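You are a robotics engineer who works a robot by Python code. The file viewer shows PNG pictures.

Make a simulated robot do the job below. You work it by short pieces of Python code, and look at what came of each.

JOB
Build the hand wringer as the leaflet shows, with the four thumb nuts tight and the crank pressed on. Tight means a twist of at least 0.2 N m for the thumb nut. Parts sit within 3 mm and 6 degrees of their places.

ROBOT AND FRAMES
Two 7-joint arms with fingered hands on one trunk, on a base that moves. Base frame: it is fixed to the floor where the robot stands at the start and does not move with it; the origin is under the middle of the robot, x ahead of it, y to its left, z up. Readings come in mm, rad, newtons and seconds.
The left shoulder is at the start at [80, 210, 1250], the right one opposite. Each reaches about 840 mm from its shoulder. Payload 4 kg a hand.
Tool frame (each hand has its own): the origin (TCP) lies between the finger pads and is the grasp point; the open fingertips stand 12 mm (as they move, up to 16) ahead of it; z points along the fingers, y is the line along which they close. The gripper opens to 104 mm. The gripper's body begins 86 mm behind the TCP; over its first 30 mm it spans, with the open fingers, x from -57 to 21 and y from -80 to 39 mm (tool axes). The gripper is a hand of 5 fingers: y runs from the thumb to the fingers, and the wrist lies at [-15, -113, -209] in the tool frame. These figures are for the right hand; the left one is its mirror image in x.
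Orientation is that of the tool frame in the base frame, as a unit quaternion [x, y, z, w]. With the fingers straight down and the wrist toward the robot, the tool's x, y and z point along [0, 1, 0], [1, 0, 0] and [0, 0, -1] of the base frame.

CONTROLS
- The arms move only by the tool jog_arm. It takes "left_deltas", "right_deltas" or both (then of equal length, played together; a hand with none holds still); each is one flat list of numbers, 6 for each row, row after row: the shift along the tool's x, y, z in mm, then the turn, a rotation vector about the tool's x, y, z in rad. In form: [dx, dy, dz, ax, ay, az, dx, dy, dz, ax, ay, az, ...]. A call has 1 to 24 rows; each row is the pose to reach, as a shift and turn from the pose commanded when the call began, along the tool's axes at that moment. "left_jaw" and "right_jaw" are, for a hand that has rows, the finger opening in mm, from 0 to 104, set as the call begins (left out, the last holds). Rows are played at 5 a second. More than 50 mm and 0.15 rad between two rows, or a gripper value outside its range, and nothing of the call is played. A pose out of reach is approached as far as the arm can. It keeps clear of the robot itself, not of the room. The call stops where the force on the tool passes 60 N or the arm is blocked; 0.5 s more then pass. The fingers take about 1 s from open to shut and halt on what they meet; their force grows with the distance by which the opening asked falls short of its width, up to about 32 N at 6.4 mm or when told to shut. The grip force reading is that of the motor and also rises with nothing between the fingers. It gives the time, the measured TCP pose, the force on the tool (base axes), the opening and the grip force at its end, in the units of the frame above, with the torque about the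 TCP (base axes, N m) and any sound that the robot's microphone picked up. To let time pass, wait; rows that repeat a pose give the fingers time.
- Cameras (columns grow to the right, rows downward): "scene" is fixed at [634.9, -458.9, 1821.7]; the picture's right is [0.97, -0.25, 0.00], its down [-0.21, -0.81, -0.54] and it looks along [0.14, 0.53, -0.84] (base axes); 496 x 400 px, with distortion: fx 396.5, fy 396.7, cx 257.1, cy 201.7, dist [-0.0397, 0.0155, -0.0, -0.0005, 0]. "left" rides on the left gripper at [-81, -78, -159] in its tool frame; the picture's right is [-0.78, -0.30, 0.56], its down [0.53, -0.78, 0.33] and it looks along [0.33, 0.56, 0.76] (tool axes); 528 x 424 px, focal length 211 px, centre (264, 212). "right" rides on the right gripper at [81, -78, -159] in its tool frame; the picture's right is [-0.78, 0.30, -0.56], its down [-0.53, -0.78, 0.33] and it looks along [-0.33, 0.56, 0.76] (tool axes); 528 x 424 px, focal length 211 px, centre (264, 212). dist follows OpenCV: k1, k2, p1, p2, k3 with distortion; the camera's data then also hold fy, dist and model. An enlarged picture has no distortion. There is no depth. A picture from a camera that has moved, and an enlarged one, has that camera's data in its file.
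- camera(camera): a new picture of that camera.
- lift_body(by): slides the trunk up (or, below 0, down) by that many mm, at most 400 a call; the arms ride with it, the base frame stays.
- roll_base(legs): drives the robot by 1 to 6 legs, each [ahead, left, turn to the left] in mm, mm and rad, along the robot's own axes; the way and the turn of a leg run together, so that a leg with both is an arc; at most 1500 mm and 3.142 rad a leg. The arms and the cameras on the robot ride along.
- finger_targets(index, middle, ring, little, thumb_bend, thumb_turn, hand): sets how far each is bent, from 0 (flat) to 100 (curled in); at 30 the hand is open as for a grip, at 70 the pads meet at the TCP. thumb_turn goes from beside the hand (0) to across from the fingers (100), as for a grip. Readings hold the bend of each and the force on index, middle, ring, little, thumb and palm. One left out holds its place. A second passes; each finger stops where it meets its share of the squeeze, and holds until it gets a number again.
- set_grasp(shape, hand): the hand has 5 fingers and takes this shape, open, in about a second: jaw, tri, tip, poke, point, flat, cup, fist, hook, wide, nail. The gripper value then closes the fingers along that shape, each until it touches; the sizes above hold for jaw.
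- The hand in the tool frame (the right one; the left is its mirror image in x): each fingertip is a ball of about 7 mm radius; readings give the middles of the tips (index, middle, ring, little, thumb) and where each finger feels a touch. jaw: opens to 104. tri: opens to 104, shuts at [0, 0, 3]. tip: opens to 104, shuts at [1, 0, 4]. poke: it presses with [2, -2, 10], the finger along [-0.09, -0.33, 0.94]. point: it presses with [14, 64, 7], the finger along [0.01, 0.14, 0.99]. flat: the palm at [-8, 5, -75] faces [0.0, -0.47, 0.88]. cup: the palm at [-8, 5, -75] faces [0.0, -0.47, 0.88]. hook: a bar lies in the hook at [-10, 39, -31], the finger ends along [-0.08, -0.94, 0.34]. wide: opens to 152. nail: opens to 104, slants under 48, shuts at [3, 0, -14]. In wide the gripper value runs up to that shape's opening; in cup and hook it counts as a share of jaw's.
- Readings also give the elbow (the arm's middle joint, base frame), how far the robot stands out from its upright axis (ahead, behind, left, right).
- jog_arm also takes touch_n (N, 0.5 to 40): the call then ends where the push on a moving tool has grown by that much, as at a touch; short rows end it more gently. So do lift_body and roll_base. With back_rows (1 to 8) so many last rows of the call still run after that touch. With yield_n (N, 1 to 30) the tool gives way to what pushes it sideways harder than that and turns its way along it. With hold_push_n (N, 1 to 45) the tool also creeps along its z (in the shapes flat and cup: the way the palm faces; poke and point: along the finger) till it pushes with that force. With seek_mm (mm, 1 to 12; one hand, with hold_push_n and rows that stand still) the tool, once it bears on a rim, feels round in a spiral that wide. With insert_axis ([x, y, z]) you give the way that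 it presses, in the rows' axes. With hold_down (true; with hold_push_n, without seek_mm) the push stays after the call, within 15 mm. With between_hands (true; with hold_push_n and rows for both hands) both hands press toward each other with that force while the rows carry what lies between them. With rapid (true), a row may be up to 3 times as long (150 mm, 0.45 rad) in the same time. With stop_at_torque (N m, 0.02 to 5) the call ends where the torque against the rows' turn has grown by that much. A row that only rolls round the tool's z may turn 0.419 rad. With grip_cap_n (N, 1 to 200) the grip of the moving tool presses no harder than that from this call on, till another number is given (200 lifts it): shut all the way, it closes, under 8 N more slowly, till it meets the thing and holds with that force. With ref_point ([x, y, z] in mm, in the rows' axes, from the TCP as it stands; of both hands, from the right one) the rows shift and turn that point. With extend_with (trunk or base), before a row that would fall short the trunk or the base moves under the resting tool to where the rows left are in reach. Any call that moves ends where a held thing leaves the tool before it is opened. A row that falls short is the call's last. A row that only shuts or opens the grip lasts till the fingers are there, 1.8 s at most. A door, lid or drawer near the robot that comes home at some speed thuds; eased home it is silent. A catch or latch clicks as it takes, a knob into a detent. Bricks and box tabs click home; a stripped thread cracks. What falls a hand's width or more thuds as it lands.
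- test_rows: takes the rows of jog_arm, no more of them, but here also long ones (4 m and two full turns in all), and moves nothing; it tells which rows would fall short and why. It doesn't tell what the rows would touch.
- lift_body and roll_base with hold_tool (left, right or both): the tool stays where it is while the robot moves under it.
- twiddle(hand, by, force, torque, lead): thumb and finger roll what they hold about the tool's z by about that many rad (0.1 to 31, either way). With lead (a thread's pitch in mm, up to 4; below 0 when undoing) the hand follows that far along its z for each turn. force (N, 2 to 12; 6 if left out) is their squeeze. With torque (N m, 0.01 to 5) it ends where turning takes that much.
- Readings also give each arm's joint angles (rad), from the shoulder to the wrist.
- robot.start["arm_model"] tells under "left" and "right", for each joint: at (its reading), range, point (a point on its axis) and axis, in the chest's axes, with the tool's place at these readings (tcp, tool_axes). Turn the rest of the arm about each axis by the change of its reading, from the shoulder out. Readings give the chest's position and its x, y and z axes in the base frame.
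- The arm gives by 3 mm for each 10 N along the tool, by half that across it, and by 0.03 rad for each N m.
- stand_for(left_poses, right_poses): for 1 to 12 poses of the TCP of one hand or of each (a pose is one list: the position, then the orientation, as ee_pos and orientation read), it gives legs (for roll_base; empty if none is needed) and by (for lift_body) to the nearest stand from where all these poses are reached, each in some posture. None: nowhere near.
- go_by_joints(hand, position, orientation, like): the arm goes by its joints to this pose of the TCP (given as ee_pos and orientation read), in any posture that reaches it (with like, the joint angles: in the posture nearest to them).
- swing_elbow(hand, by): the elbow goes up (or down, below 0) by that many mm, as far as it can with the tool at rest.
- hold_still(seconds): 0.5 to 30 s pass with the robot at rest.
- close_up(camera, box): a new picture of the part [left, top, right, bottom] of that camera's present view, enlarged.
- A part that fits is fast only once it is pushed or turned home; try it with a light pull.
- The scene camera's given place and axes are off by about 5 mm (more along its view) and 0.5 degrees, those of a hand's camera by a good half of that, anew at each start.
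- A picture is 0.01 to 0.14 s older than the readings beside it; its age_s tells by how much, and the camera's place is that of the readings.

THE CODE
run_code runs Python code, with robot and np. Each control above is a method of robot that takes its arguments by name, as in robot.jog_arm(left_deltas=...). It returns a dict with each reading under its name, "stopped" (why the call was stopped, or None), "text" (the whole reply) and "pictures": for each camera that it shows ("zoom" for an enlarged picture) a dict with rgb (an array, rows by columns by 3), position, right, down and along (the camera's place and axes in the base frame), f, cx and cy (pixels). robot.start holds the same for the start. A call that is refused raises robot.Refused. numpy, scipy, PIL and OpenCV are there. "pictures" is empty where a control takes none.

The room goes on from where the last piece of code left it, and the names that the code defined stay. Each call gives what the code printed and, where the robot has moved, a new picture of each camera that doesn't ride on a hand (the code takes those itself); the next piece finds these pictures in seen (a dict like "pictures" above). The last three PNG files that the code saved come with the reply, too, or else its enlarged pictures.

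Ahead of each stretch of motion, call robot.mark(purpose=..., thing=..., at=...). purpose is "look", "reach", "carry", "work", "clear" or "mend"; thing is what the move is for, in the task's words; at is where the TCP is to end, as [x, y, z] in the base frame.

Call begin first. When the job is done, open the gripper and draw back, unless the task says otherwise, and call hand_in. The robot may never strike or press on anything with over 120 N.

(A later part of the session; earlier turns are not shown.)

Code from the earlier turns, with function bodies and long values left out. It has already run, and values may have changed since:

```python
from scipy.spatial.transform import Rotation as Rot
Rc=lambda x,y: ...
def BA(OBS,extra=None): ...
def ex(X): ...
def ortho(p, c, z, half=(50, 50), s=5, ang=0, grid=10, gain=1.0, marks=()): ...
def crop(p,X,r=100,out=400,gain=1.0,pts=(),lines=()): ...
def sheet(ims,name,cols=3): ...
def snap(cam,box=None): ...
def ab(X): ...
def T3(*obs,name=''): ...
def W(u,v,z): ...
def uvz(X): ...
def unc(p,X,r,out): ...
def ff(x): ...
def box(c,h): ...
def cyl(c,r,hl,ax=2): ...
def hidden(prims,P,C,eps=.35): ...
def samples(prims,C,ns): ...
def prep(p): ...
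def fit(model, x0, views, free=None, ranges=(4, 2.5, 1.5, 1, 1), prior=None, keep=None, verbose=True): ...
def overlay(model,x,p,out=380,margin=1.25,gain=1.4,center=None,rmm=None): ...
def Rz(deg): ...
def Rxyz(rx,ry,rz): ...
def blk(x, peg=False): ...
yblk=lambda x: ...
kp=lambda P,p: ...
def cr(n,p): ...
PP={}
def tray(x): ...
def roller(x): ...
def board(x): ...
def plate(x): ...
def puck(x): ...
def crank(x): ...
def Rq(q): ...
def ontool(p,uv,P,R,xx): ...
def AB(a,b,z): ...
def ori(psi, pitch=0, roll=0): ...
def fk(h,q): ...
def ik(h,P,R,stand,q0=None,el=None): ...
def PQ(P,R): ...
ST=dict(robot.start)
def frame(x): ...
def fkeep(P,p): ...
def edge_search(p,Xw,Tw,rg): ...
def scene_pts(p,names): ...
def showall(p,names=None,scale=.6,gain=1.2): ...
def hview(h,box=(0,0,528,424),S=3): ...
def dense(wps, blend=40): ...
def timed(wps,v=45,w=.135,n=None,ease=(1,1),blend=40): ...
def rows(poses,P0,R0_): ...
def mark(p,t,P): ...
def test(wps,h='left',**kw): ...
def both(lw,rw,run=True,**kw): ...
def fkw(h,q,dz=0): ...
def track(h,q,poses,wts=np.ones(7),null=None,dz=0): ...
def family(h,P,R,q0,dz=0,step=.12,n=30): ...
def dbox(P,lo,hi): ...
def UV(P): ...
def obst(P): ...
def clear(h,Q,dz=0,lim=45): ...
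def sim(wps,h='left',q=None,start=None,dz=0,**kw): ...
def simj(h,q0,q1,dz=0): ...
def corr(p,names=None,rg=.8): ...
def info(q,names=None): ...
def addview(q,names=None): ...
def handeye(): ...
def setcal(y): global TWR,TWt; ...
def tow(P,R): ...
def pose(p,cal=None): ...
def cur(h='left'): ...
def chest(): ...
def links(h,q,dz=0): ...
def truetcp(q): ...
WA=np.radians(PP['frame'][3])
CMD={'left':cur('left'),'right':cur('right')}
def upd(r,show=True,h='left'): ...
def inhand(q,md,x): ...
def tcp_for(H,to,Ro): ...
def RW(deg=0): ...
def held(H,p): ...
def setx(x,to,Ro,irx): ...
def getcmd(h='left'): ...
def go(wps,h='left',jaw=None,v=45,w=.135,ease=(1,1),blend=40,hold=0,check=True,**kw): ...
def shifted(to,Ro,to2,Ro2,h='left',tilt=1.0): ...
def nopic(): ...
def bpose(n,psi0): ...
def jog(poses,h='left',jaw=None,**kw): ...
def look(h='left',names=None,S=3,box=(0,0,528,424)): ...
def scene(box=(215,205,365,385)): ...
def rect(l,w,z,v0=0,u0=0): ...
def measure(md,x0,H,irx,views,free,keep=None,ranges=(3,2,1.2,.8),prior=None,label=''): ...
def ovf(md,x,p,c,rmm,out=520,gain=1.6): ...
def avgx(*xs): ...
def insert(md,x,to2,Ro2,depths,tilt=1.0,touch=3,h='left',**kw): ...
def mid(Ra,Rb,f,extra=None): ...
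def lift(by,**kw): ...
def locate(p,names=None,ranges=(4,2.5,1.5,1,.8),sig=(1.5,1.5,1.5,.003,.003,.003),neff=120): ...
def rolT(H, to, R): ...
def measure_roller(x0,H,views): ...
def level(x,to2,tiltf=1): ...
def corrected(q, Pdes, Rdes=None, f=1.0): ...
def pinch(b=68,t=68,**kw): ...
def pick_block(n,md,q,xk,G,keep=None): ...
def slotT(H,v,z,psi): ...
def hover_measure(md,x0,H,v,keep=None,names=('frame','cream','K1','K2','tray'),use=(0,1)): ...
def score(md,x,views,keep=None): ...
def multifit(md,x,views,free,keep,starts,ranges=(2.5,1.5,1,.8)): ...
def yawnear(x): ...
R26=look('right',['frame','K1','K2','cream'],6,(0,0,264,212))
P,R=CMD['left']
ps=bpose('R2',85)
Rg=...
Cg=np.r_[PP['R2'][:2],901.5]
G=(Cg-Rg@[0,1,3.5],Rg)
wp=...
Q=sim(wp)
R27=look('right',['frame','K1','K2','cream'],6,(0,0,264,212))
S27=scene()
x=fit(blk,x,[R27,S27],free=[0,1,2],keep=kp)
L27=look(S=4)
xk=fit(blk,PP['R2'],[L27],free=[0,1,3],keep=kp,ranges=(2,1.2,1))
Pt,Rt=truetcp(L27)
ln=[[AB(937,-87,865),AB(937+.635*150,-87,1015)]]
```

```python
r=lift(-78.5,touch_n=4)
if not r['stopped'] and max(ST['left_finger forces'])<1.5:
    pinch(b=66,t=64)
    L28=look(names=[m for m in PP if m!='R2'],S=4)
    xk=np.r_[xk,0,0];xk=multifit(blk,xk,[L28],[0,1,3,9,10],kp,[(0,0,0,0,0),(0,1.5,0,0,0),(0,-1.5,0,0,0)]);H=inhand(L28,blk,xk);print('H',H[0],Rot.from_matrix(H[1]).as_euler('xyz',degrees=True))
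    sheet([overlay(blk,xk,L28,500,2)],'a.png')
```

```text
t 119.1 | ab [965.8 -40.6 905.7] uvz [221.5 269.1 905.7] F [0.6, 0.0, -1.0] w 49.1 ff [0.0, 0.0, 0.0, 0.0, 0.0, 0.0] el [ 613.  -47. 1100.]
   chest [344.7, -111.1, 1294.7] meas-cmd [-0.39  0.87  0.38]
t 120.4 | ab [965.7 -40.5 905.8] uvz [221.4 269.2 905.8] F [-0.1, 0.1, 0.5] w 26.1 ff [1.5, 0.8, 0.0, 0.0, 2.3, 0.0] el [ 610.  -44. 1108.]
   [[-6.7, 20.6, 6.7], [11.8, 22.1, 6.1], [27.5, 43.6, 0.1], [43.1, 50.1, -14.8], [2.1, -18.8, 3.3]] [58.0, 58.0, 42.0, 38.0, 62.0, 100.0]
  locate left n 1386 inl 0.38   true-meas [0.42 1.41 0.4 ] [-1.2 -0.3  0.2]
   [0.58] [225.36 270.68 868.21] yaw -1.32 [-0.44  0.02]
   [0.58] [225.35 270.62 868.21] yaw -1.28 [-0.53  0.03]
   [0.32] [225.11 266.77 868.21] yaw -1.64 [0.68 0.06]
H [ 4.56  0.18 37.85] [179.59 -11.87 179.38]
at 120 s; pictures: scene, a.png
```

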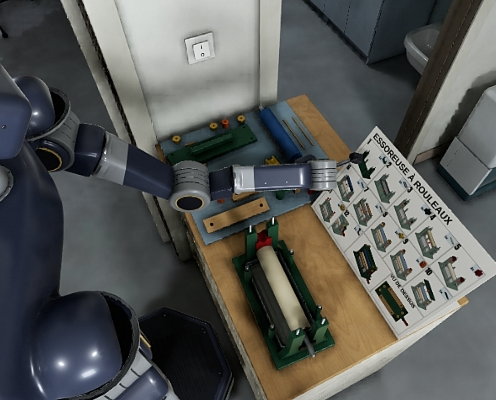

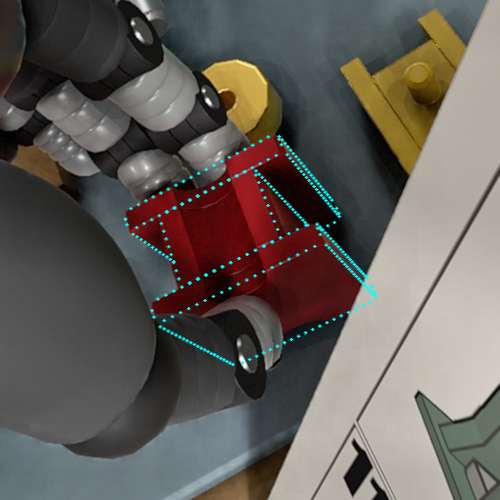

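```python
pinch(b=67,t=67)
mark('carry','second red bearing block',W(0,-125,980))
r=lift(78.5)
xk0=PP.pop('R2');P,R=CMD['left'];T=slotT(H,-125,1037,-94);print(uvz(T[0]))
turn=np.degrees(WA)-180-xk0[3]
wp=[(P+AB(-25,0,60),R,30),(AB(830,-110,1112),Rz(turn*.4)@R,70),(T[0]+AB(8,45,45),Rz(turn*.96)@R,30),(T[0]+[0,0,22],T[1],12),T]
r=go(wp,w=.147)
def hover_measure(md,x0,H,v,keep=None,names=('frame','cream','K1','K2','tray'),use=(0,1,2),zc=1050):
    names=[n for n in PP if n in names or (n[0] in 'RYK' and PP[n][2]>900) or (n=='blue' and PP[n][2]>950) or (n[0]=='b' and PP[n][2]>930)]
    L=look(names=names,S=4);Rr=look('right',names,6,(0,0,264,212));Sx=scene();vs=[L,Rr,Sx]
    x=setx(np.r_[x0[:9],0,0],*held(H,L),(9,10));print(' predicted',uvz(x[:3]),'yaw %.2f'%(x[3]-np.degrees(WA)),x[9:])
    x=multifit(md,x,[vs[i] for i in use],[0,1,2,3,9,10],keep,[(0,0,0,0,0),(0,2.5,0,0,0),(0,-2.5,0,0,0),(0,2.5,0,3,0),(0,-2.5,0,3,0),(0,2.5,0,-3,0),(0,-2.5,0,-3,0)],ranges=(3,2,1.2,.8))
    sheet([ovf(md,x,p,W(0,v,zc),48) for p in vs],'a.png');return x,vs
if r is not None: xk,VS=hover_measure(blk,xk0,H,-125,kp)
```

```text
t 121.3 | ab [965.8 -40.6 906.2] uvz [221.5 269.1 906.2] F [0.0, 0.0, 1.3] w 25.2 ff [3.7, 2.9, 0.0, 0.1, 6.8, 0.1] el [ 610.  -44. 1108.]
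   [[-6.7, 21.2, 6.6], [11.5, 21.2, 5.2], [27.5, 43.6, 0.1], [43.1, 50.1, -14.8], [0.9, -17.2, 3.0]] [57.0, 58.0, 42.0, 38.0, 64.0, 100.0]
t 122.8 | ab [966.4 -40.9 983.2] uvz [222.2 268.8 983.2] F [0.6, -0.1, -0.4] w 25.2 ff [3.7, 2.9, 0.1, 0.0, 6.4, 0.1] el [ 608.  -45. 1182.]
   chest [344.6, -113.5, 1372.0] meas-cmd [ 0.25  0.88 -0.55]
[   3.33 -124.51 1074.98]
  left clear: {} mg 0.26(j6,row 2) end 0.54 el [ 598.  -95. 1184.]
t 125.9 | ab [ 812.4 -157.  1112.8] uvz [  75.8  143.2 1112.8] F [0.3, 0.6, -0.7] w 25.0 ff [3.6, 2.8, 0.0, 0.0, 6.3, 0.1] el [ 514.    3. 1097.]
t 128.9 | ab [ 723.2 -420.1 1076.4] uvz [   3.3 -124.9 1076.4] F [-0.5, 0.2, -0.7] w 24.9 ff [3.5, 2.8, 0.1, 0.0, 6.3, 0.1] el [ 591.  -96. 1190.]
   meas-cmd [ 0.05 -0.38  1.39] mrad [0.4 0.5 3.9]
  locate left n 1009 inl 0.38   true-meas [-0.73  1.26  0.54] [-2.  -2.5 -1.9]
  locate right n 1460 inl 0.44   true-meas [ 1.9  -0.15 -0.12] [ 2.6 -3.9  1.6]
 predicted [  -0.48 -124.11 1038.92] yaw -179.88 [0.11 0.1 ]
   [0.63 0.51 0.63] [   0.15 -125.73 1037.98] yaw -178.24 [-0.98 -0.51]
   [0.63 0.5  0.64] [   0.13 -125.69 1037.88] yaw -178.18 [-1.08 -0.54]
   [0.63 0.5  0.63] [   0.14 -125.69 1037.88] yaw -178.18 [-1.09 -0.53]
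at 129 s; pictures: scene, a.png
```

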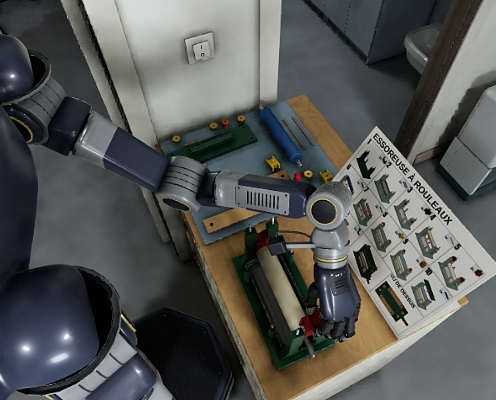

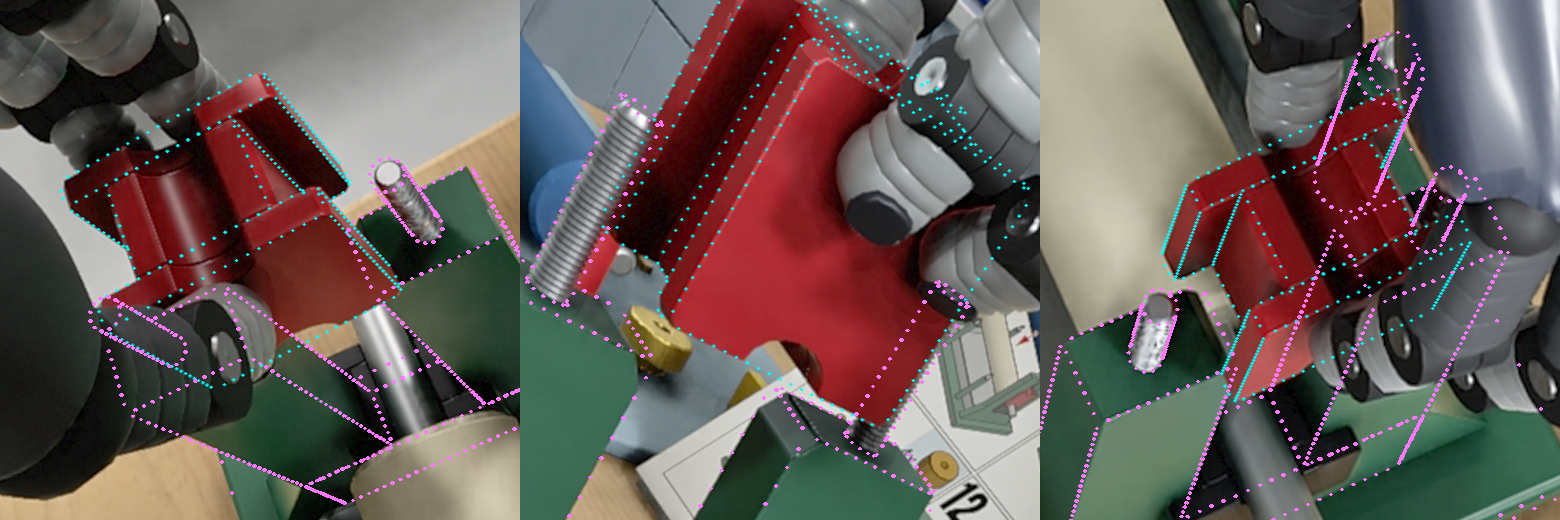

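```python
r=insert(blk,xk,W(0,-125,0),yawnear(xk),[1,3,5,7,10,13,16]+list(np.arange(21,87,5))+[89,92,94],touch=2.5)
R29=look('right',['frame','K1','K2','cream'],6,(0,0,264,212))
x=xk.copy();x[:3]=W(0,-125,cur()[0][2]-38.4);x[3]=np.degrees(WA);x[9:]=0
x=fit(blk,x,[R29],free=[0,2],keep=kp);print(uvz(x[:3]))
sheet([overlay(blk,x,R29,500,2.5)],'a.png')
```

```text
t 134.2 | ab [ 722.3 -418.1  981.3] uvz [   2.3 -123.   981.3] F [-0.1, -0.4, 0.4] w 24.9 ff [3.5, 2.7, 0.0, 0.0, 6.3, 0.1] el [ 575.  -89. 1168.]
  locate right n 1145 inl 0.41   true-meas [ 0.73 -1.66 -0.27] [ 1.4 -3.   0.8]
fit [790.85, -268.01, 943.27, 7.89, 39.31, 27.82, 44.69, 5.04, 23.77, 0.0, 0.0] med 0.15
[   1.68 -125.23  943.27]
at 134 s; pictures: scene, a.png
```

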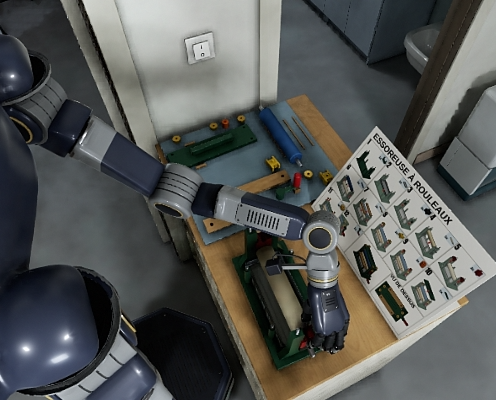

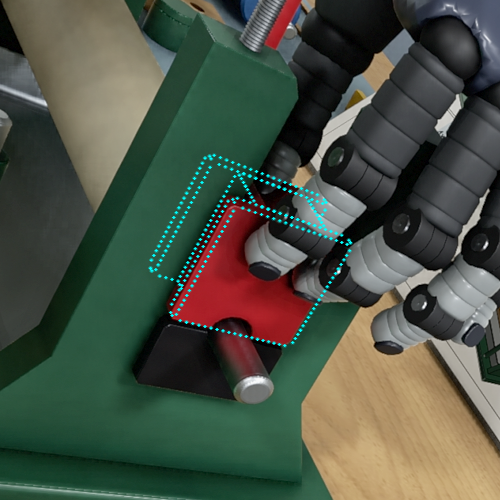

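```python
P,R=CMD['left']
mark('clear','second red bearing block',P);r=jog([(P,R)],jaw=60)
Rr=ori(-.4,4);Cc=AB(971.5,176,887.5);G=(Cc-Rr@[0,0,3.5],Rr)
mark('reach','blue roller',G[0])
wp=[(np.r_[P[:2],1092],R,25),(AB(790,-150,1100),ori(-50),70),(G[0]+AB(-25,-40,120),ori(-3,4),50),(G[0]+[0,0,68],Rr,12),(G[0]+[0,0,46],Rr)]
r=go(wp,v=49)
R30=look('right',['frame','K1','K2','cream'],6,(0,0,264,212));S30=scene()
x[2]=940.3;x=fit(blk,x,[R30,S30],free=[0,1,2],keep=kp);print(uvz(x[:3]));PP['R2']=x
L30=look();Pt,Rt=truetcp(L30);print(Pt-CMD['left'][0],'tips',ab(Pt+np.array(ST['left_fingertips'])@Rt.T))
sheet([overlay(blk,x,R30,500,2.2),overlay(roller,PP['blue'],L30,500,1.1)],'a.png')
```

```text
t 135.9 | ab [ 722.3 -418.   981.5] uvz [   2.3 -122.9  981.5] F [0.6, 0.1, -0.4] w 61.6 ff [0.0, 0.1, 0.1, 0.0, 0.0, 0.1] el [ 575.  -89. 1168.]
  left clear: {} mg 0.33(j6,row 8) end 0.83 el [ 563.   85. 1123.]
t 140.3 | ab [968.6 176.  938. ] uvz [210.7 485.4 938. ] F [0.2, -0.2, 0.2] w 60.7 ff [0.1, 0.0, 0.0, 0.0, 0.0, 0.1] el [ 558.   82. 1126.]
   meas-cmd [-2.64 -0.54  1.03] mrad [5.9 2.2 1.3]
  locate right n 1182 inl 0.42   true-meas [ 0.78 -1.49 -0.37] [ 1.5 -3.1  0.6]
fit [789.15, -267.64, 941.32, 7.89, 39.31, 27.82, 44.69, 5.04, 23.77, 0.0, 0.0] med 0.28
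[   0.05 -124.63  941.32]
  locate left n 1012 inl 0.46   true-meas [-0.06  1.03 -1.22] [ 1.3  2.7 -0.1]
[-2.7   0.49 -0.2 ] tips [[1005.23  171.22  935.68]
 [1006.04  188.11  935.56]
 [1006.6   203.48  939.22]
 [1007.33  218.77  952.31]
 [ 930.44  177.28  932.04]]
at 140 s; pictures: scene, a.png
```

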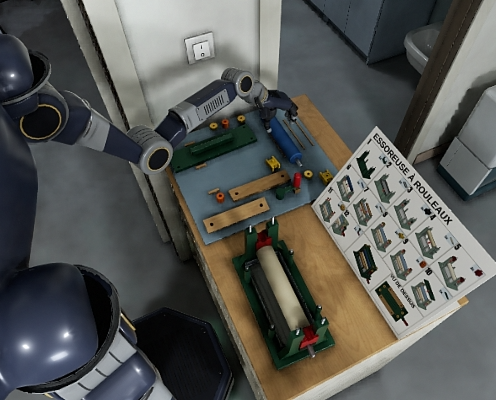

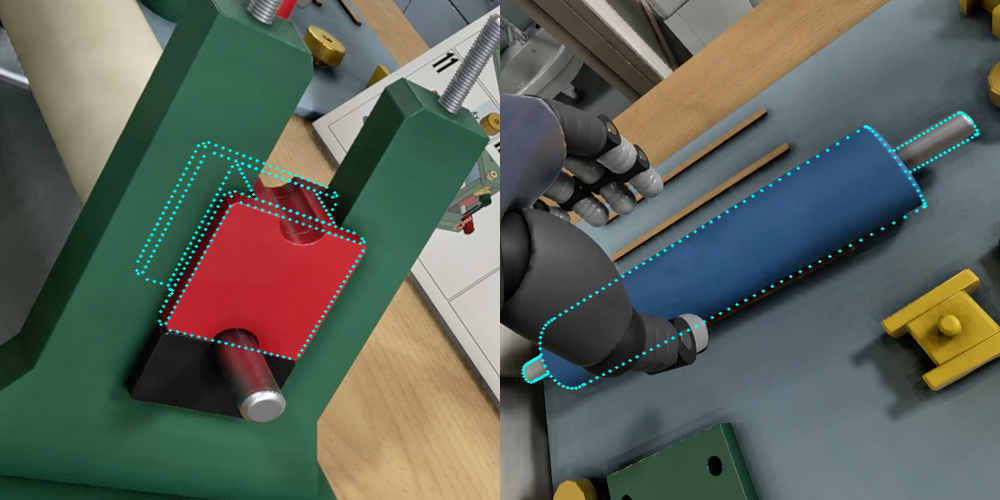

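```python
P,R=CMD['left'];Pg=P+AB(2,0,-47.5)
r=go([(Pg+[0,0,32],R,6),(Pg,R)],v=13,check=False)
r=jog([CMD['left']],jaw=31,grip_cap_n=26);print(ST['left_fingertips'])
L31=look(names=[n for n in PP if n!='blue'])
xb=fit(roller,PP['blue'],[L31,scene((245,85,335,185))],free=[0,1,2,3,9],ranges=(2,1.2,1));H=inhand(L31,roller,xb);print(H[0],Rot.from_matrix(H[1]).as_euler('xyz',degrees=True))
if sum(ST['left_finger forces'])>20:
    PP.pop('blue');P,R=CMD['left'];T=rolT(H,W(0,0,1046),R)
    mark('carry','blue roller',T[0]-[0,0,60])
    wp=[(P+[0,0,70],R,40),(AB(850,120,1065),R,80),(AB(745,-60,1112),T[1],70),(T[0]+AB(0,10,62),T[1],35),(T[0]+[0,0,20],T[1],10),T]
    r=go(wp,v=42)
    NM=['frame','tray','K1','K2','R1','R2','cream']
    L32=look(names=NM);R32=look('right',NM,6,(0,0,264,212));S32=scene()
    xb=measure_roller(xb,H,[L32,R32,S32])
    sheet([overlay(roller,xb,p,500,1.1) for p in (L32,R32,S32)],'a.png')
```

```text
t 141.8 | ab [973.2 177.4 890.5] uvz [215.3 487.1 890.5] F [0.7, 0.1, -0.7] w 60.7 ff [0.0, 0.0, 0.1, 0.1, 0.1, 0.0] el [ 562.   86. 1129.]
   meas-cmd [-0.3   1.33  1.03] mrad [3.  1.9 2.5]
t 143.1 | ab [972.1 175.7 889. ] uvz [214.2 485.3 889. ] F [-2.2, -0.1, 0.2] w 34.2 ff [13.3, 6.7, 3.2, 1.1, 26.0, 0.0] el [ 564.   87. 1130.]
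[[-5.3, 24.5, 3.2], [11.3, 24.7, 4.3], [28.0, 24.8, 0.3], [43.0, 23.1, -12.4], [-0.4, -28.1, 3.0]]
  locate left n 814 inl 0.51   true-meas [-0.83  0.61 -1.21] [-1.7  0.9  0.9]
fit [916.64, 368.63, 889.54, 101.24, 214.23, 21.92, 34.63, 33.31, 5.92, 0.15] med 0.11
[ 2.06  0.45 -1.69] [-176.29   -0.42   -0.29]
  left clear: {} mg 0.19(j6,row 15) end 0.36 el [ 503.  -34. 1095.]
t 147.6 | ab [ 729.2 -295.3 1042.3] uvz [   1.5    0.  1042.3] F [0.8, 0.7, -5.6] w 34.2 ff [7.7, 4.2, 1.7, 0.6, 14.2, 0.0] el [ 495.  -37. 1096.]
   meas-cmd [ 1.5   2.29 -2.01] mrad [6.  1.9 0.9]
  locate left n 1383 inl 0.39   true-meas [0.31 0.66 0.59] [-1.9 -5.9 -2.1]
  locate right n 1477 inl 0.43   true-meas [ 0.75 -1.52 -0.33] [ 1.7 -3.   0.8]
 predicted [   2.19    2.66 1044.59] 89.93447587425679 -0.19801139120973493
 fitted    [   0.16    0.97 1042.3 ] 90.49615493279286 -1.4602968895396418
at 148 s; pictures: scene, a.png
```

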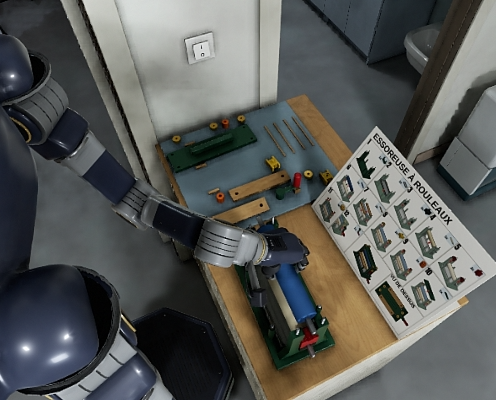

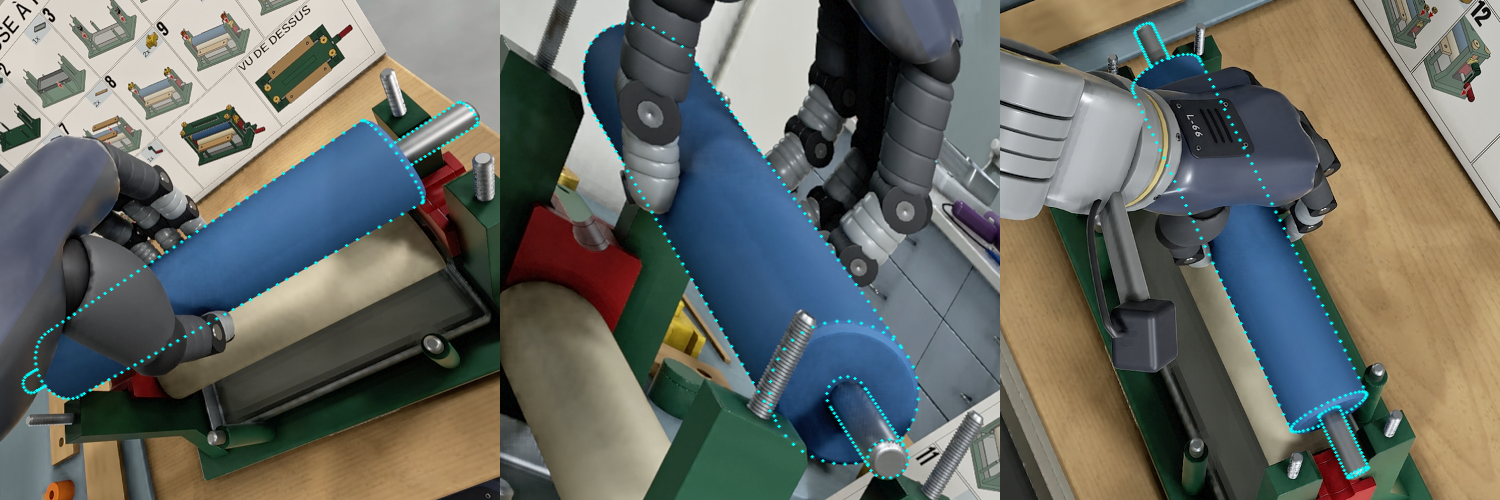

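```python
A=level(xb,W(1.0,1.3,1030))
r=go([(A[0],A[1],6),(A[0]-[0,0,28],A[1])],v=14,check=False)
H=inhand(L32,roller,xb)
L33=look(names=NM);R33=look('right',NM,6,(0,0,264,212));S33=scene()
xb=measure_roller(xb,H,[L33,R33,S33])
u,v,z=uvz(xb[:3])
if abs(u)<3.5 and abs(v)<3.5:
    A=level(xb,W(0.2,0.0,z-2));d0=z-2-985.5
    r=jog([(A[0]-[0,0,d],A[1]) for d in (0,4,8,max(9,d0-5),d0-3,d0-1,d0+1,d0+3)],touch_n=6)
    R34=look('right',NM,6,(0,0,264,212));S34=scene()
    x=xb.copy();x[:3]=W(.2,0,985.5);x[3]=np.degrees(WA)+90;x[9]=0
    xb=fit(roller,x,[R34,S34],free=[0,1,2,3,9],ranges=(3,2,1.5,1));print(uvz(xb[:3]))
    sheet([overlay(roller,xb,p,500,1.1) for p in (R34,S34)],'a.png')
```

```text
t 149.0 | ab [ 729.1 -297.1 1003.2] uvz [   1.5   -1.8 1003.2] F [-0.4, -1.2, -6.4] w 34.1 ff [7.9, 4.2, 2.2, 0.4, 14.8, 0.0] el [ 478.  -20. 1086.]
   meas-cmd [ 1.03 -0.04 -0.88] mrad [ 2.2 -0.7  0. ]
  locate left n 1226 inl 0.39   true-meas [-0.64  0.84  0.64] [-1.9 -4.7 -0.8]
  locate right n 1467 inl 0.41   true-meas [ 0.68 -1.74 -0.2 ] [ 1.4 -3.2  0.6]
 predicted [  -0.72   -0.58 1003.24] 90.01553101788522 0.22275990533237816
 fitted    [   0.25    0.97 1002.44] 90.37273748439075 0.0008861007679632717
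t 150.9 | ab [ 729.5 -297.5  985.8] uvz [  1.8  -2.2 985.8] F [-1.3, 1.9, -1.3] w 34.4 ff [7.9, 3.9, 1.9, 0.4, 15.0, 0.0] el [ 473.  -17. 1088.]
  locate right n 1425 inl 0.41   true-meas [ 0.65 -1.76 -0.25] [ 1.5 -3.5  0.4]
fit [772.33, -144.56, 985.51, 97.82, 214.23, 21.92, 34.63, 33.31, 5.92, -0.05] med 0.15
[  0.29  -0.41 985.51]
at 151 s; pictures: scene, a.png
```

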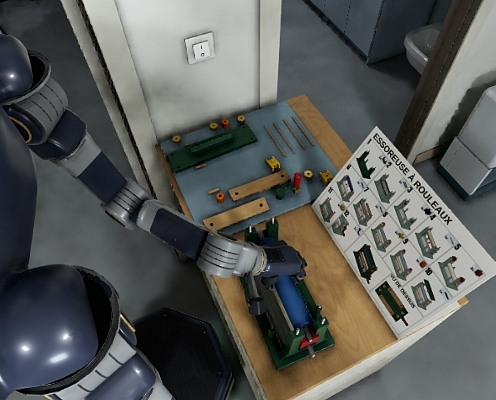

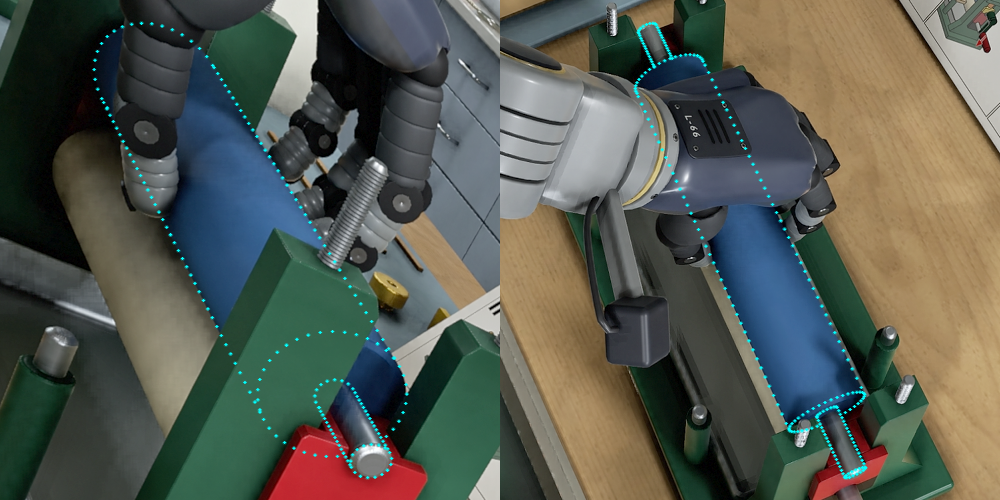

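```python
P,R=CMD['left']
mark('clear','blue roller',P);r=jog([(P,R)],jaw=58)
Rb=ori(89.1);OFFB=np.array([2.5,-22,3.5]);Cb=np.r_[PP['bB'][:2],875.5];G=(Cb-Rb@OFFB,Rb)
mark('reach','wooden board',G[0])
wp=[(np.r_[P[:2],1090],R,30),(AB(770,-110,1095),ori(20),60),(G[0]+AB(-10,-10,100),ori(80),40),(G[0]+[0,0,55],Rb,12),(G[0]+[0,0,33],Rb)]
r=go(wp,w=.147)
if r is not None:
    r=upd(robot.finger_targets(index=67,middle=67,ring=52,little=50,thumb_bend=36,hand='left'));print(ST['left_fingertips'],ST['left_bend'])
    R35=look('right',NM,6,(0,0,264,212));S35=scene()
    xb=fit(roller,xb,[R35,S35],free=[0,1,2,3,9],ranges=(2,1.5,1));print(uvz(xb[:3]));PP['blue']=xb
    L35=look(S=4);Pt,Rt=truetcp(L35);print(Pt-CMD['left'][0],'tips',ab(Pt+np.array(ST['left_fingertips'])@Rt.T))
    xw=fit(board,PP['bB'],[L35],free=[0,1,3],ranges=(2,1.2,1));print(ab(xw[:3]))
    sheet([crop(L35,Cb,420,700,1.3)],'a.png')
```

```text
t 152.8 | ab [ 729.3 -298.   985.5] uvz [  1.7  -2.7 985.5] F [0.3, 0.4, -0.7] w 59.1 ff [0.1, 0.0, 0.0, 0.0, 0.0, 0.0] el [ 473.  -13. 1084.]
  left clear: {} mg 0.14(j6,row 6) end 0.32 el [ 526.    5. 1098.]
t 156.9 | ab [837.7  62.  911.4] uvz [ 87.3 363.4 911.4] F [0.1, 0.3, -0.1] w 58.3 ff [0.0, 0.0, 0.0, 0.0, 0.0, 0.0] el [ 524.    6. 1102.]
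   meas-cmd [ 0.75  2.03 -0.57] mrad [3.2 4.3 0.4]
t 157.8 | ab [838.1  61.9 911.9] uvz [ 87.7 363.4 911.9] F [0.3, -0.8, -0.3] w 52.3 ff [0.0, 0.1, 0.0, 0.0, 0.1, 0.0] el [ 524.    6. 1102.]
[[-5.7, 14.8, 4.9], [11.3, 13.9, 4.2], [27.2, 30.5, 1.4], [41.8, 34.9, -12.9], [3.4, -52.5, 3.1]] [64.0, 64.0, 51.0, 51.0, 35.0, 100.0]
  locate right n 1385 inl 0.42   true-meas [ 0.64 -1.29 -0.06] [ 0.6 -2.  -0.1]
fit [772.63, -145.19, 985.34, 97.77, 214.23, 21.92, 34.63, 33.31, 5.92, 0.04] med 0.13
[  0.49  -1.07 985.34]
  locate left n 1534 inl 0.59   true-meas [ 0.53 -0.74 -0.06] [-2.3  2.  -2. ]
[ 1.68  1.29 -0.13] tips [[844.39  75.82 906.94]
 [827.38  75.21 907.71]
 [811.78  92.08 910.58]
 [797.32  96.74 924.94]
 [834.14   8.68 908.79]]
fit [809.39, 203.73, 878.15, 10.54, 185.85, 39.9, 9.32, 0.24, 0.11, 4.72] med 0.06
[833.76  38.27 878.15]
at 158 s; pictures: scene, a.png
```

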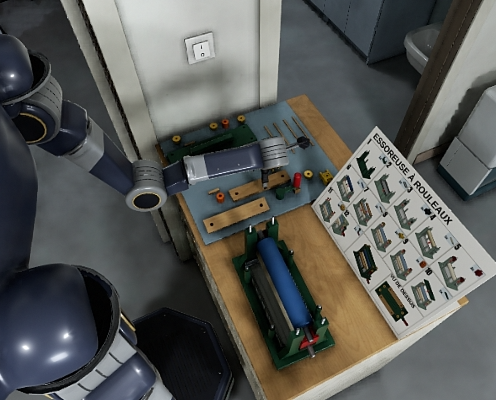

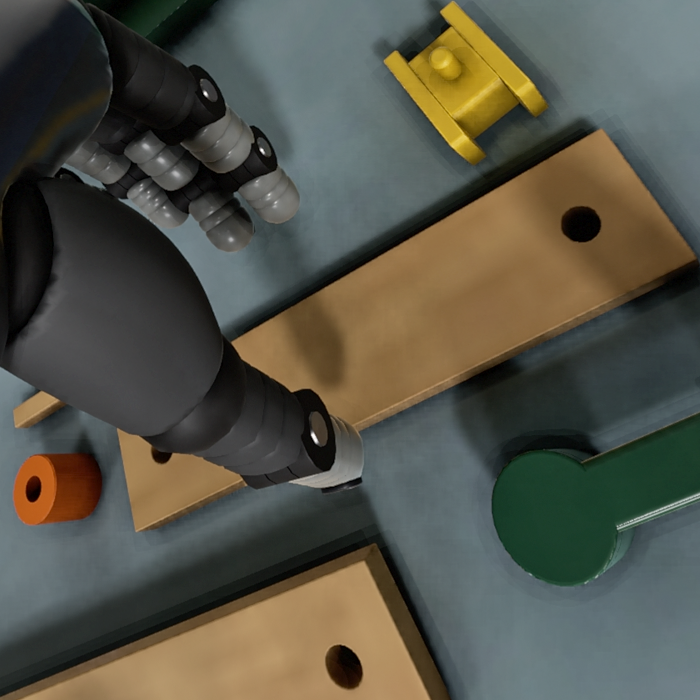

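```python
P,R=CMD['left'];R2=R@Rot.from_euler('x',-1.0,degrees=True).as_matrix();P=P+AB(-.5,.3,0)
r=jog([(P-[0,0,d],R2) for d in (3,8,13,18,23,26,28,30,31.5,33,34.5,36)],touch_n=2.5);print(ST['left_fingertips'],ST.get('left_touch'))
Pm,Rm=cur();print('tips',ab(Pm+np.array(ST['left_fingertips'])@Rm.T));nopic()
```

```text
t 160.9 | ab [836.6  60.2 878.5] uvz [ 86.3 361.5 878.5] F [-0.7, -0.1, 2.3] w 48.4 ff [2.3, 0.0, 0.0, 0.0, 0.0, 0.0] el [ 521.    4. 1102.]
  > stopped in row 12 (left hand): the force on the tool changed by as much as was asked; the commanded pose now lies on the row's line, as far along as the tool got
[[-5.6, 10.4, 3.7], [10.4, 11.2, 3.8], [27.2, 30.5, 1.4], [41.8, 34.9, -12.9], [3.4, -52.5, 3.1]] [[-11.6, 12.0, 13.1], None, None, None, None]
tips [[842.38  70.54 875.05]
 [826.39  71.59 874.88]
 [809.87  91.1  877.55]
 [795.26  95.45 891.85]
 [832.41   7.79 874.4 ]]
at 161 s; pictures: scene, x.png
```

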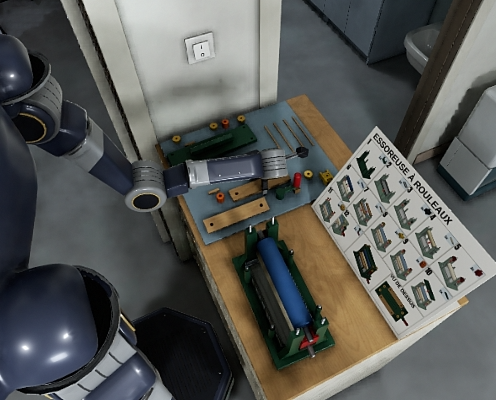

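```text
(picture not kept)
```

```python
P,R=CMD['left']
pinch(b=82,t=43);print(ST.get('left_touch'))
L36=look(names=[m for m in PP if m!='bB'],S=4)
xw=fit(board,xw,[L36],free=[0,1,3],ranges=(3,2,1.2,1));xw=fit(board,xw,[L36],free=[0,1,2,3,7,8],ranges=(1.5,1,1));print(ab(xw[:3]));H=inhand(L36,board,xw);print('H',H[0],Rot.from_matrix(H[1]).as_euler('xyz',degrees=True))
sheet([overlay(board,xw,L36,700,1.05)],'a.png')
```

```text
t 162.0 | ab [836.6  59.9 878.3] uvz [ 86.3 361.2 878.3] F [-0.3, -0.5, 2.2] w 35.3 ff [6.0, 13.6, 0.0, 0.0, 19.0, 0.0] el [ 521.    4. 1102.]
   [[-6.4, 6.2, 2.1], [9.9, 4.1, -0.7], [27.2, 30.5, 1.4], [41.8, 34.9, -12.9], [-1.5, -43.4, 2.5]] [71.0, 72.0, 51.0, 51.0, 49.0, 98.0]
[[-7.0, 2.0, 1.9], [7.6, 0.0, 3.1], None, None, [-2.4, -39.1, 2.4]]
  locate left n 1301 inl 0.53   true-meas [ 0.43 -0.25 -0.72] [-0.9  1.5  0.4]
fit [811.53, 204.4, 878.15, 12.6, 185.85, 39.9, 9.32, 0.24, 0.11, 4.72] med 0.22
fit [812.42, 204.92, 876.51, 13.54, 185.85, 39.9, 9.32, 1.63, 1.73, 4.72] med 0.15
[836.97  38.84 876.51]
H [ -0.36 -20.7    0.74] [-179.35   -1.66  176.91]
at 162 s; pictures: scene, a.png
```

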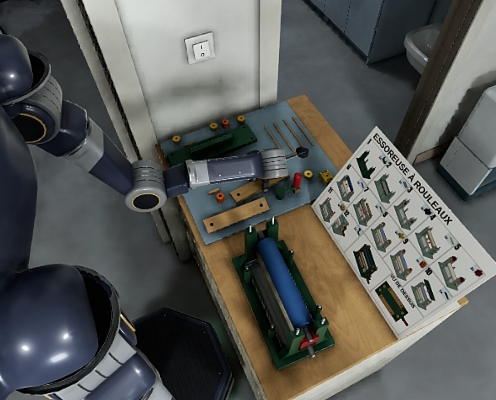

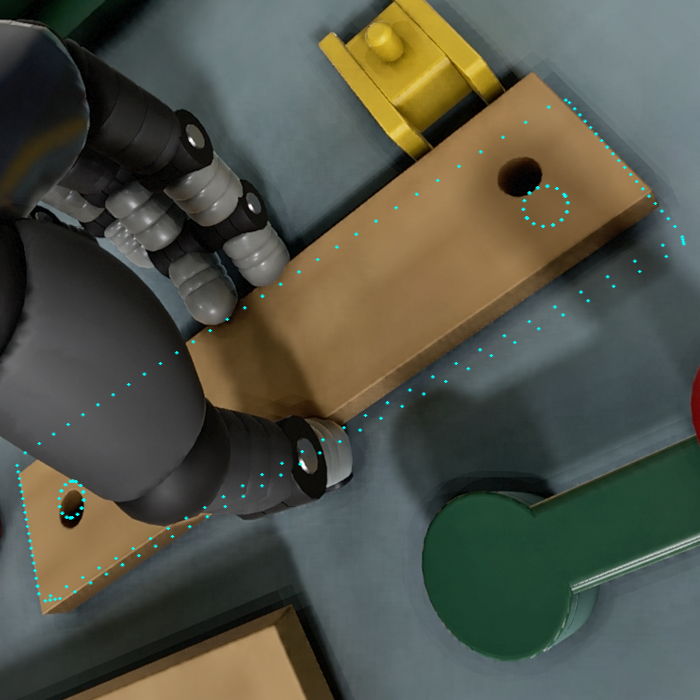

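```python
def board_multi(x,views,starts=None):
    out=[]
    for dy,ry,rx in (starts or [(a,b,0) for a in(-5,0,5) for b in(-4,0,4)]):
        y=x.copy();y[3]+=dy;y[8]+=ry;y[7]+=rx
        y=fit(board,y,views,free=[0,1,2,3,7,8],ranges=(5,3,2,1.2,.8),verbose=False);out.append((score(board,y,views),y))
    out.sort(key=lambda o:-o[0].sum())
    for s,y in out[:2]: print('  ',s,'ab',ab(y[:3]),'uvz',uvz(y[:3]),'yaw',y[3].round(2),y[7:9])
    return out[0][1]
S36=scene((215,145,305,215))
x=PP['bB'].copy();x[3]+=4
xw=board_multi(x,[L36,S36]);H=inhand(L36,board,xw);print('H',H[0],Rot.from_matrix(H[1]).as_euler('xyz',degrees=True))
sheet([overlay(board,xw,p,650,1.05) for p in (L36,S36)],'a.png')
```

```text
[0.81 0.62] ab [836.4   41.15 878.68] uvz [ 87.27 342.53 878.68] yaw 17.35 [-1.96  0.12]
   [0.81 0.62] ab [836.39  41.15 878.67] uvz [ 87.27 342.53 878.67] yaw 17.35 [-1.96  0.12]
H [  0.26 -18.36  -1.39] [177.06  -0.12 173.07]
at 162 s; pictures: a.png
```

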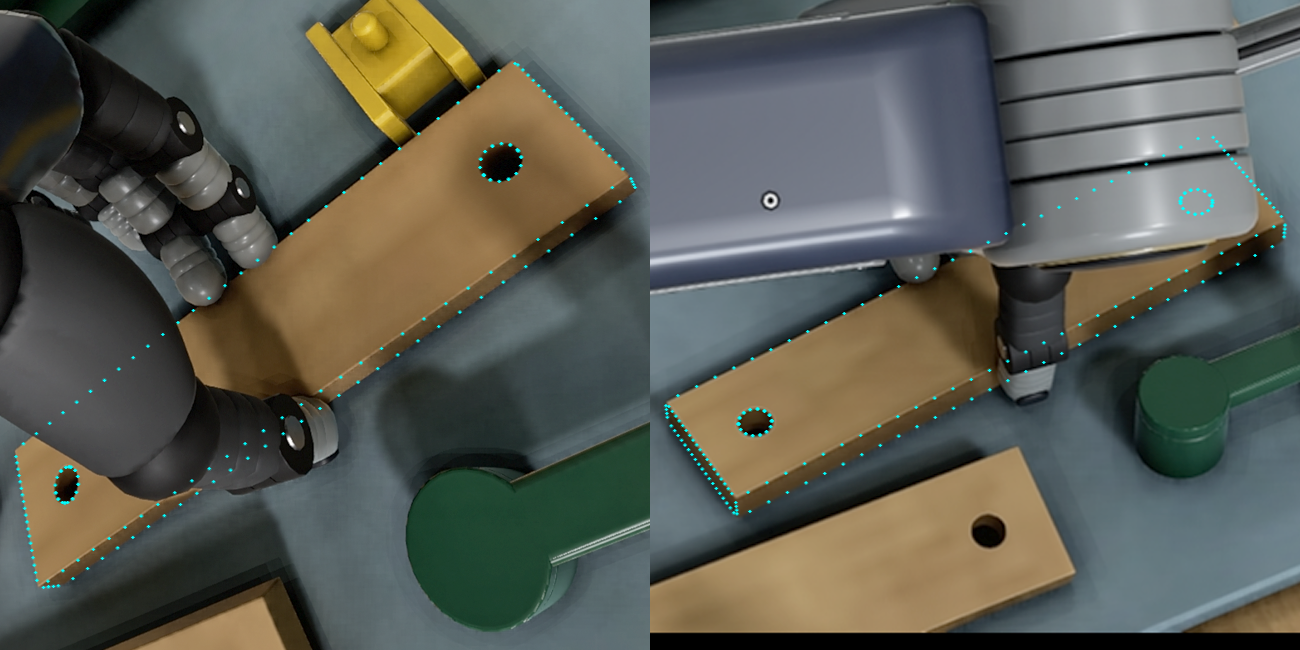

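```python
P,R=CMD['left'];mark('carry','wooden board',W(78,0,955))
r=jog([(P+[0,0,d],R) for d in (3,9,18,30,42,48)]);print(ST['left_fingertips'],ST.get('left_touch'))
L37=look(names=[m for m in PP if m!='bB'],S=4);S37=scene((215,140,305,215))
x=setx(xw,*held(H,L37),(7,8));xw=board_multi(x,[L37,S37],[(0,0,0),(0,0,5),(0,0,-5),(3,0,0),(-3,0,0)]);H=inhand(L37,board,xw);print('H',H[0],Rot.from_matrix(H[1]).as_euler('xyz',degrees=True))
sheet([overlay(board,xw,p,600,1.05) for p in (L37,S37)],'a.png')
```

```text
t 163.7 | ab [838.   61.2 926.4] uvz [ 87.7 362.7 926.4] F [0.1, 0.8, -0.2] w 35.3 ff [6.6, 9.9, 0.1, 0.1, 15.3, 0.0] el [ 522.    3. 1102.]
[[-6.4, 6.2, 2.1], [9.8, 2.0, -0.9], [27.2, 30.5, 1.4], [41.8, 34.9, -12.9], [2.0, -42.9, 2.8]] [[-7.5, 1.8, 1.9], [10.3, 1.1, 5.9], None, None, [1.9, -39.7, 3.6]]
  locate left n 1168 inl 0.55   true-meas [-0.23 -0.62  0.11] [ 0.1  1.1 -1.8]
   [0.59 0.61] ab [834.26  42.65 924.47] uvz [ 85.04 343.89 924.47] yaw 11.09 [-4.76 -5.3 ]
   [0.59 0.61] ab [834.24  42.63 924.5 ] uvz [ 85.03 343.87 924.5 ] yaw 11.09 [-4.72 -5.32]
H [  3.06 -18.12   1.74] [174.22   5.26 179.1 ]
at 164 s; pictures: scene, a.png
```

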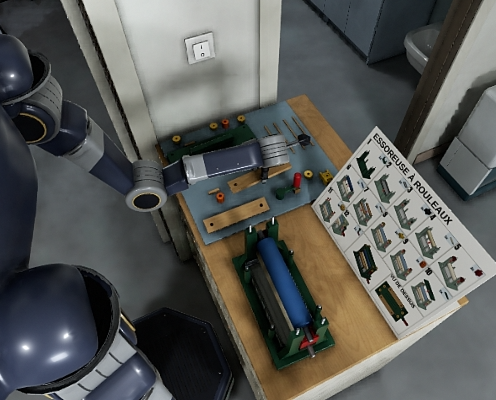

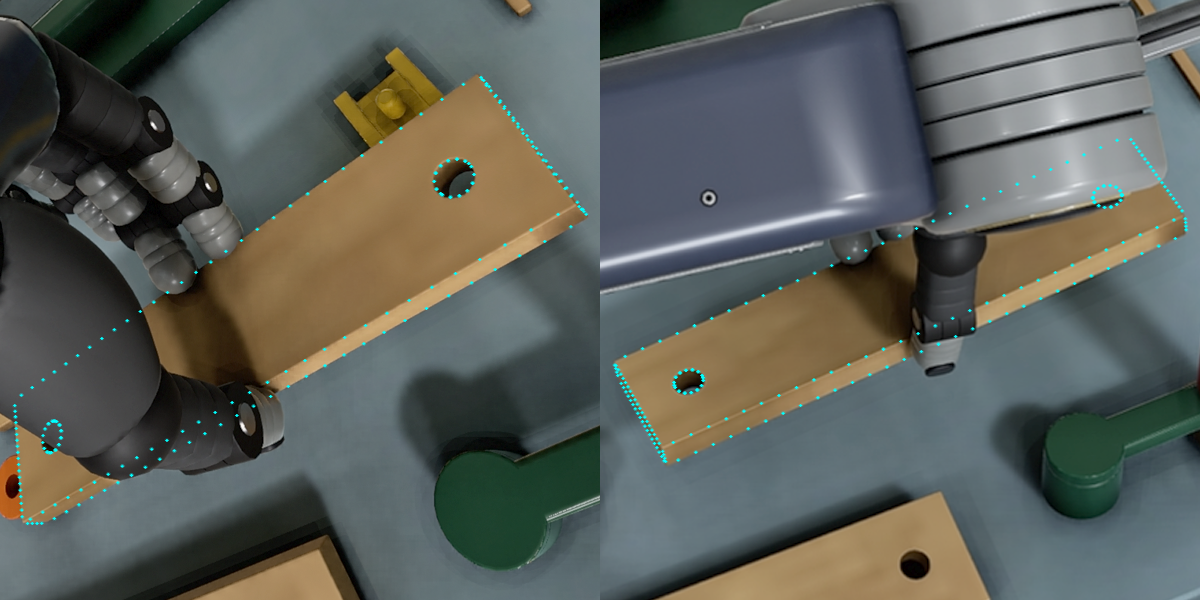

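```python
mark('mend','wooden board (slipping in the fingers)',P)
r=jog([(P+[0,0,d],R) for d in (44,34,22,13,8,5,3,2)])
r=upd(robot.finger_targets(index=57,middle=57,thumb_bend=37,hand='left'));print(ST['left_fingertips'])
L38=look(names=[m for m in PP if m!='bB'],S=4);S38=scene((215,145,305,215))
x=PP['bB'].copy();x[:2]=xw[:2];xw=board_multi(x,[L38,S38],[(0,0,0),(3,0,0),(-3,0,0)])
Pt,Rt=truetcp(L38);print(Pt-CMD['left'][0],'tips',ab(Pt+np.array(ST['left_fingertips'])@Rt.T))
print(fit(yblk,PP['Y1'],[L38],free=[0,1,3])[:4]-PP['Y1'][:4])
sheet([overlay(board,xw,p,500,1.05) for p in (L38,S38)],'a.png')
```

```text
t 165.4 | ab [836.9  61.9 881.8] uvz [ 86.4 363.3 881.8] F [0.2, -0.6, -0.4] w 35.8 ff [5.9, 0.0, 0.0, 0.0, 5.8, 0.0] el [ 519.    4. 1103.]
t 166.7 | ab [836.6  61.7 879.8] uvz [ 86.2 363.  879.8] F [0.2, -0.1, -0.5] w 61.9 ff [0.1, 0.3, 0.0, 0.0, 0.0, 0.1] el [ 522.    4. 1097.]
[[-7.6, 26.6, 2.9], [12.3, 24.0, 5.0], [27.2, 30.5, 1.4], [41.8, 34.9, -12.9], [3.1, -51.1, 3.1]]
  locate left n 1294 inl 0.52   true-meas [-0.3   0.41 -0.73] [-0.6  1.8 -0.5]
   [0.76 0.6 ] ab [833.94  44.27 877.99] uvz [ 84.62 345.49 877.99] yaw 10.17 [0.22 0.14]
   [0.76 0.6 ] ab [833.94  44.27 877.99] uvz [ 84.62 345.48 877.99] yaw 10.17 [0.22 0.14]
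[-0.03  1.21 -1.33] tips [[844.51  88.65 876.65]
 [824.57  86.48 874.52]
 [809.8   93.21 878.23]
 [795.29  97.65 892.61]
 [832.28  11.19 875.12]]
fit [866.5, 270.51, 868.79, 108.55, 39.68, 28.11, 19.27, 5.05, 24.96] med 0.11
[-0.23  0.61  0.    0.15]
at 167 s; pictures: scene, a.png
```

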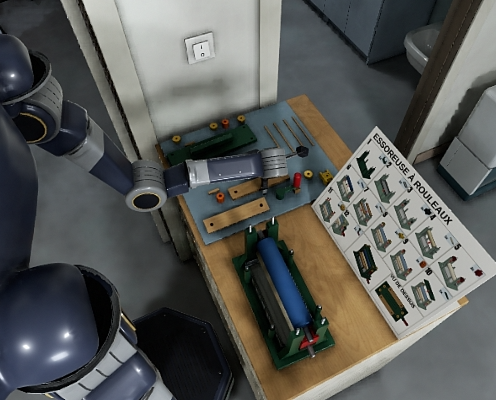

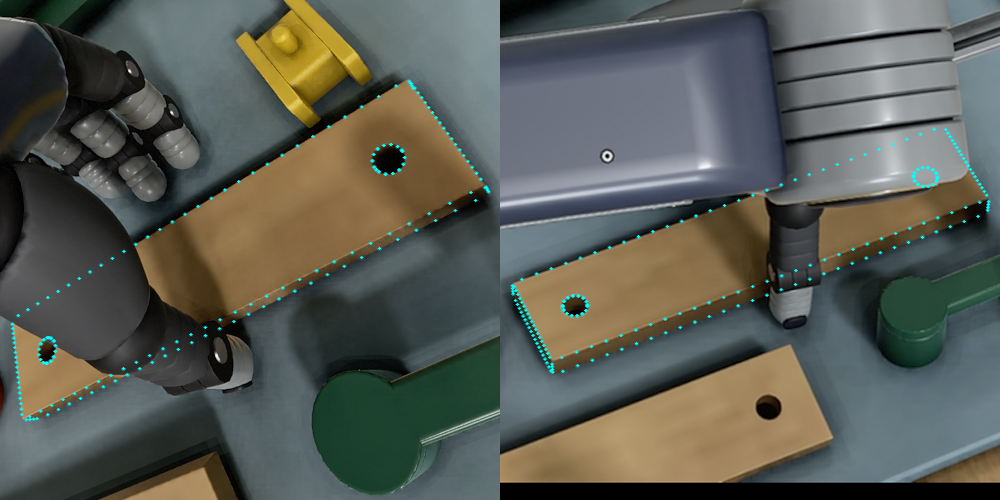

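```python
P,R=CMD['left'];Pn=P+AB(.3,-10.5,0)
r=jog([(P+AB(.1,-4,.8),R),(P+AB(.3,-9,.6),R),(Pn-[0,0,.3],R)],grip_cap_n=9)
pinch(b=64,t=56);print(ST.get('left_touch'))
L39=look(names=[m for m in PP if m!='bB'],S=4);S39=scene((215,145,305,215))
xw=board_multi(xw,[L39,S39],[(0,0,0),(3,0,0),(-3,0,0)]);H=inhand(L39,board,xw);print('H',H[0],Rot.from_matrix(H[1]).as_euler('xyz',degrees=True))
sheet([overlay(board,xw,p,500,1.05) for p in (L39,S39)],'a.png')
```

```text
t 167.7 | ab [835.7  51.1 879.7] uvz [ 85.9 352.4 879.7] F [0.0, -0.7, 0.3] w 61.5 ff [0.0, 0.0, 0.0, 0.0, 0.1, 0.0] el [ 521.    0. 1102.]
t 169.0 | ab [835.7  50.8 880. ] uvz [ 86.  352.1 880. ] F [0.0, -0.6, 1.6] w 36.6 ff [2.7, 3.6, 0.1, 0.1, 6.2, 0.1] el [ 518.   -0. 1101.]
   [[-6.7, 21.2, 4.7], [10.8, 20.3, 5.9], [27.2, 30.5, 1.4], [41.8, 34.9, -12.9], [-1.0, -30.8, 2.8]] [59.0, 59.0, 51.0, 51.0, 54.0, 100.0]
[[-6.3, 15.3, 5.1], [11.1, 15.4, 4.7], None, None, [-1.1, -24.5, 4.5]]
  locate left n 1379 inl 0.53   true-meas [-0.66  0.15 -0.52] [-0.4  1.2 -0.1]
   [0.59 0.48] ab [834.68  45.68 878.66] uvz [ 85.27 346.95 878.66] yaw 11.86 [-1.5  -0.11]
   [0.59 0.47] ab [834.68  45.69 878.66] uvz [ 85.27 346.95 878.66] yaw 11.86 [-1.49 -0.11]
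H [ 0.3  -5.36  0.73] [177.51   0.07 178.52]
at 169 s; pictures: scene, a.png
```

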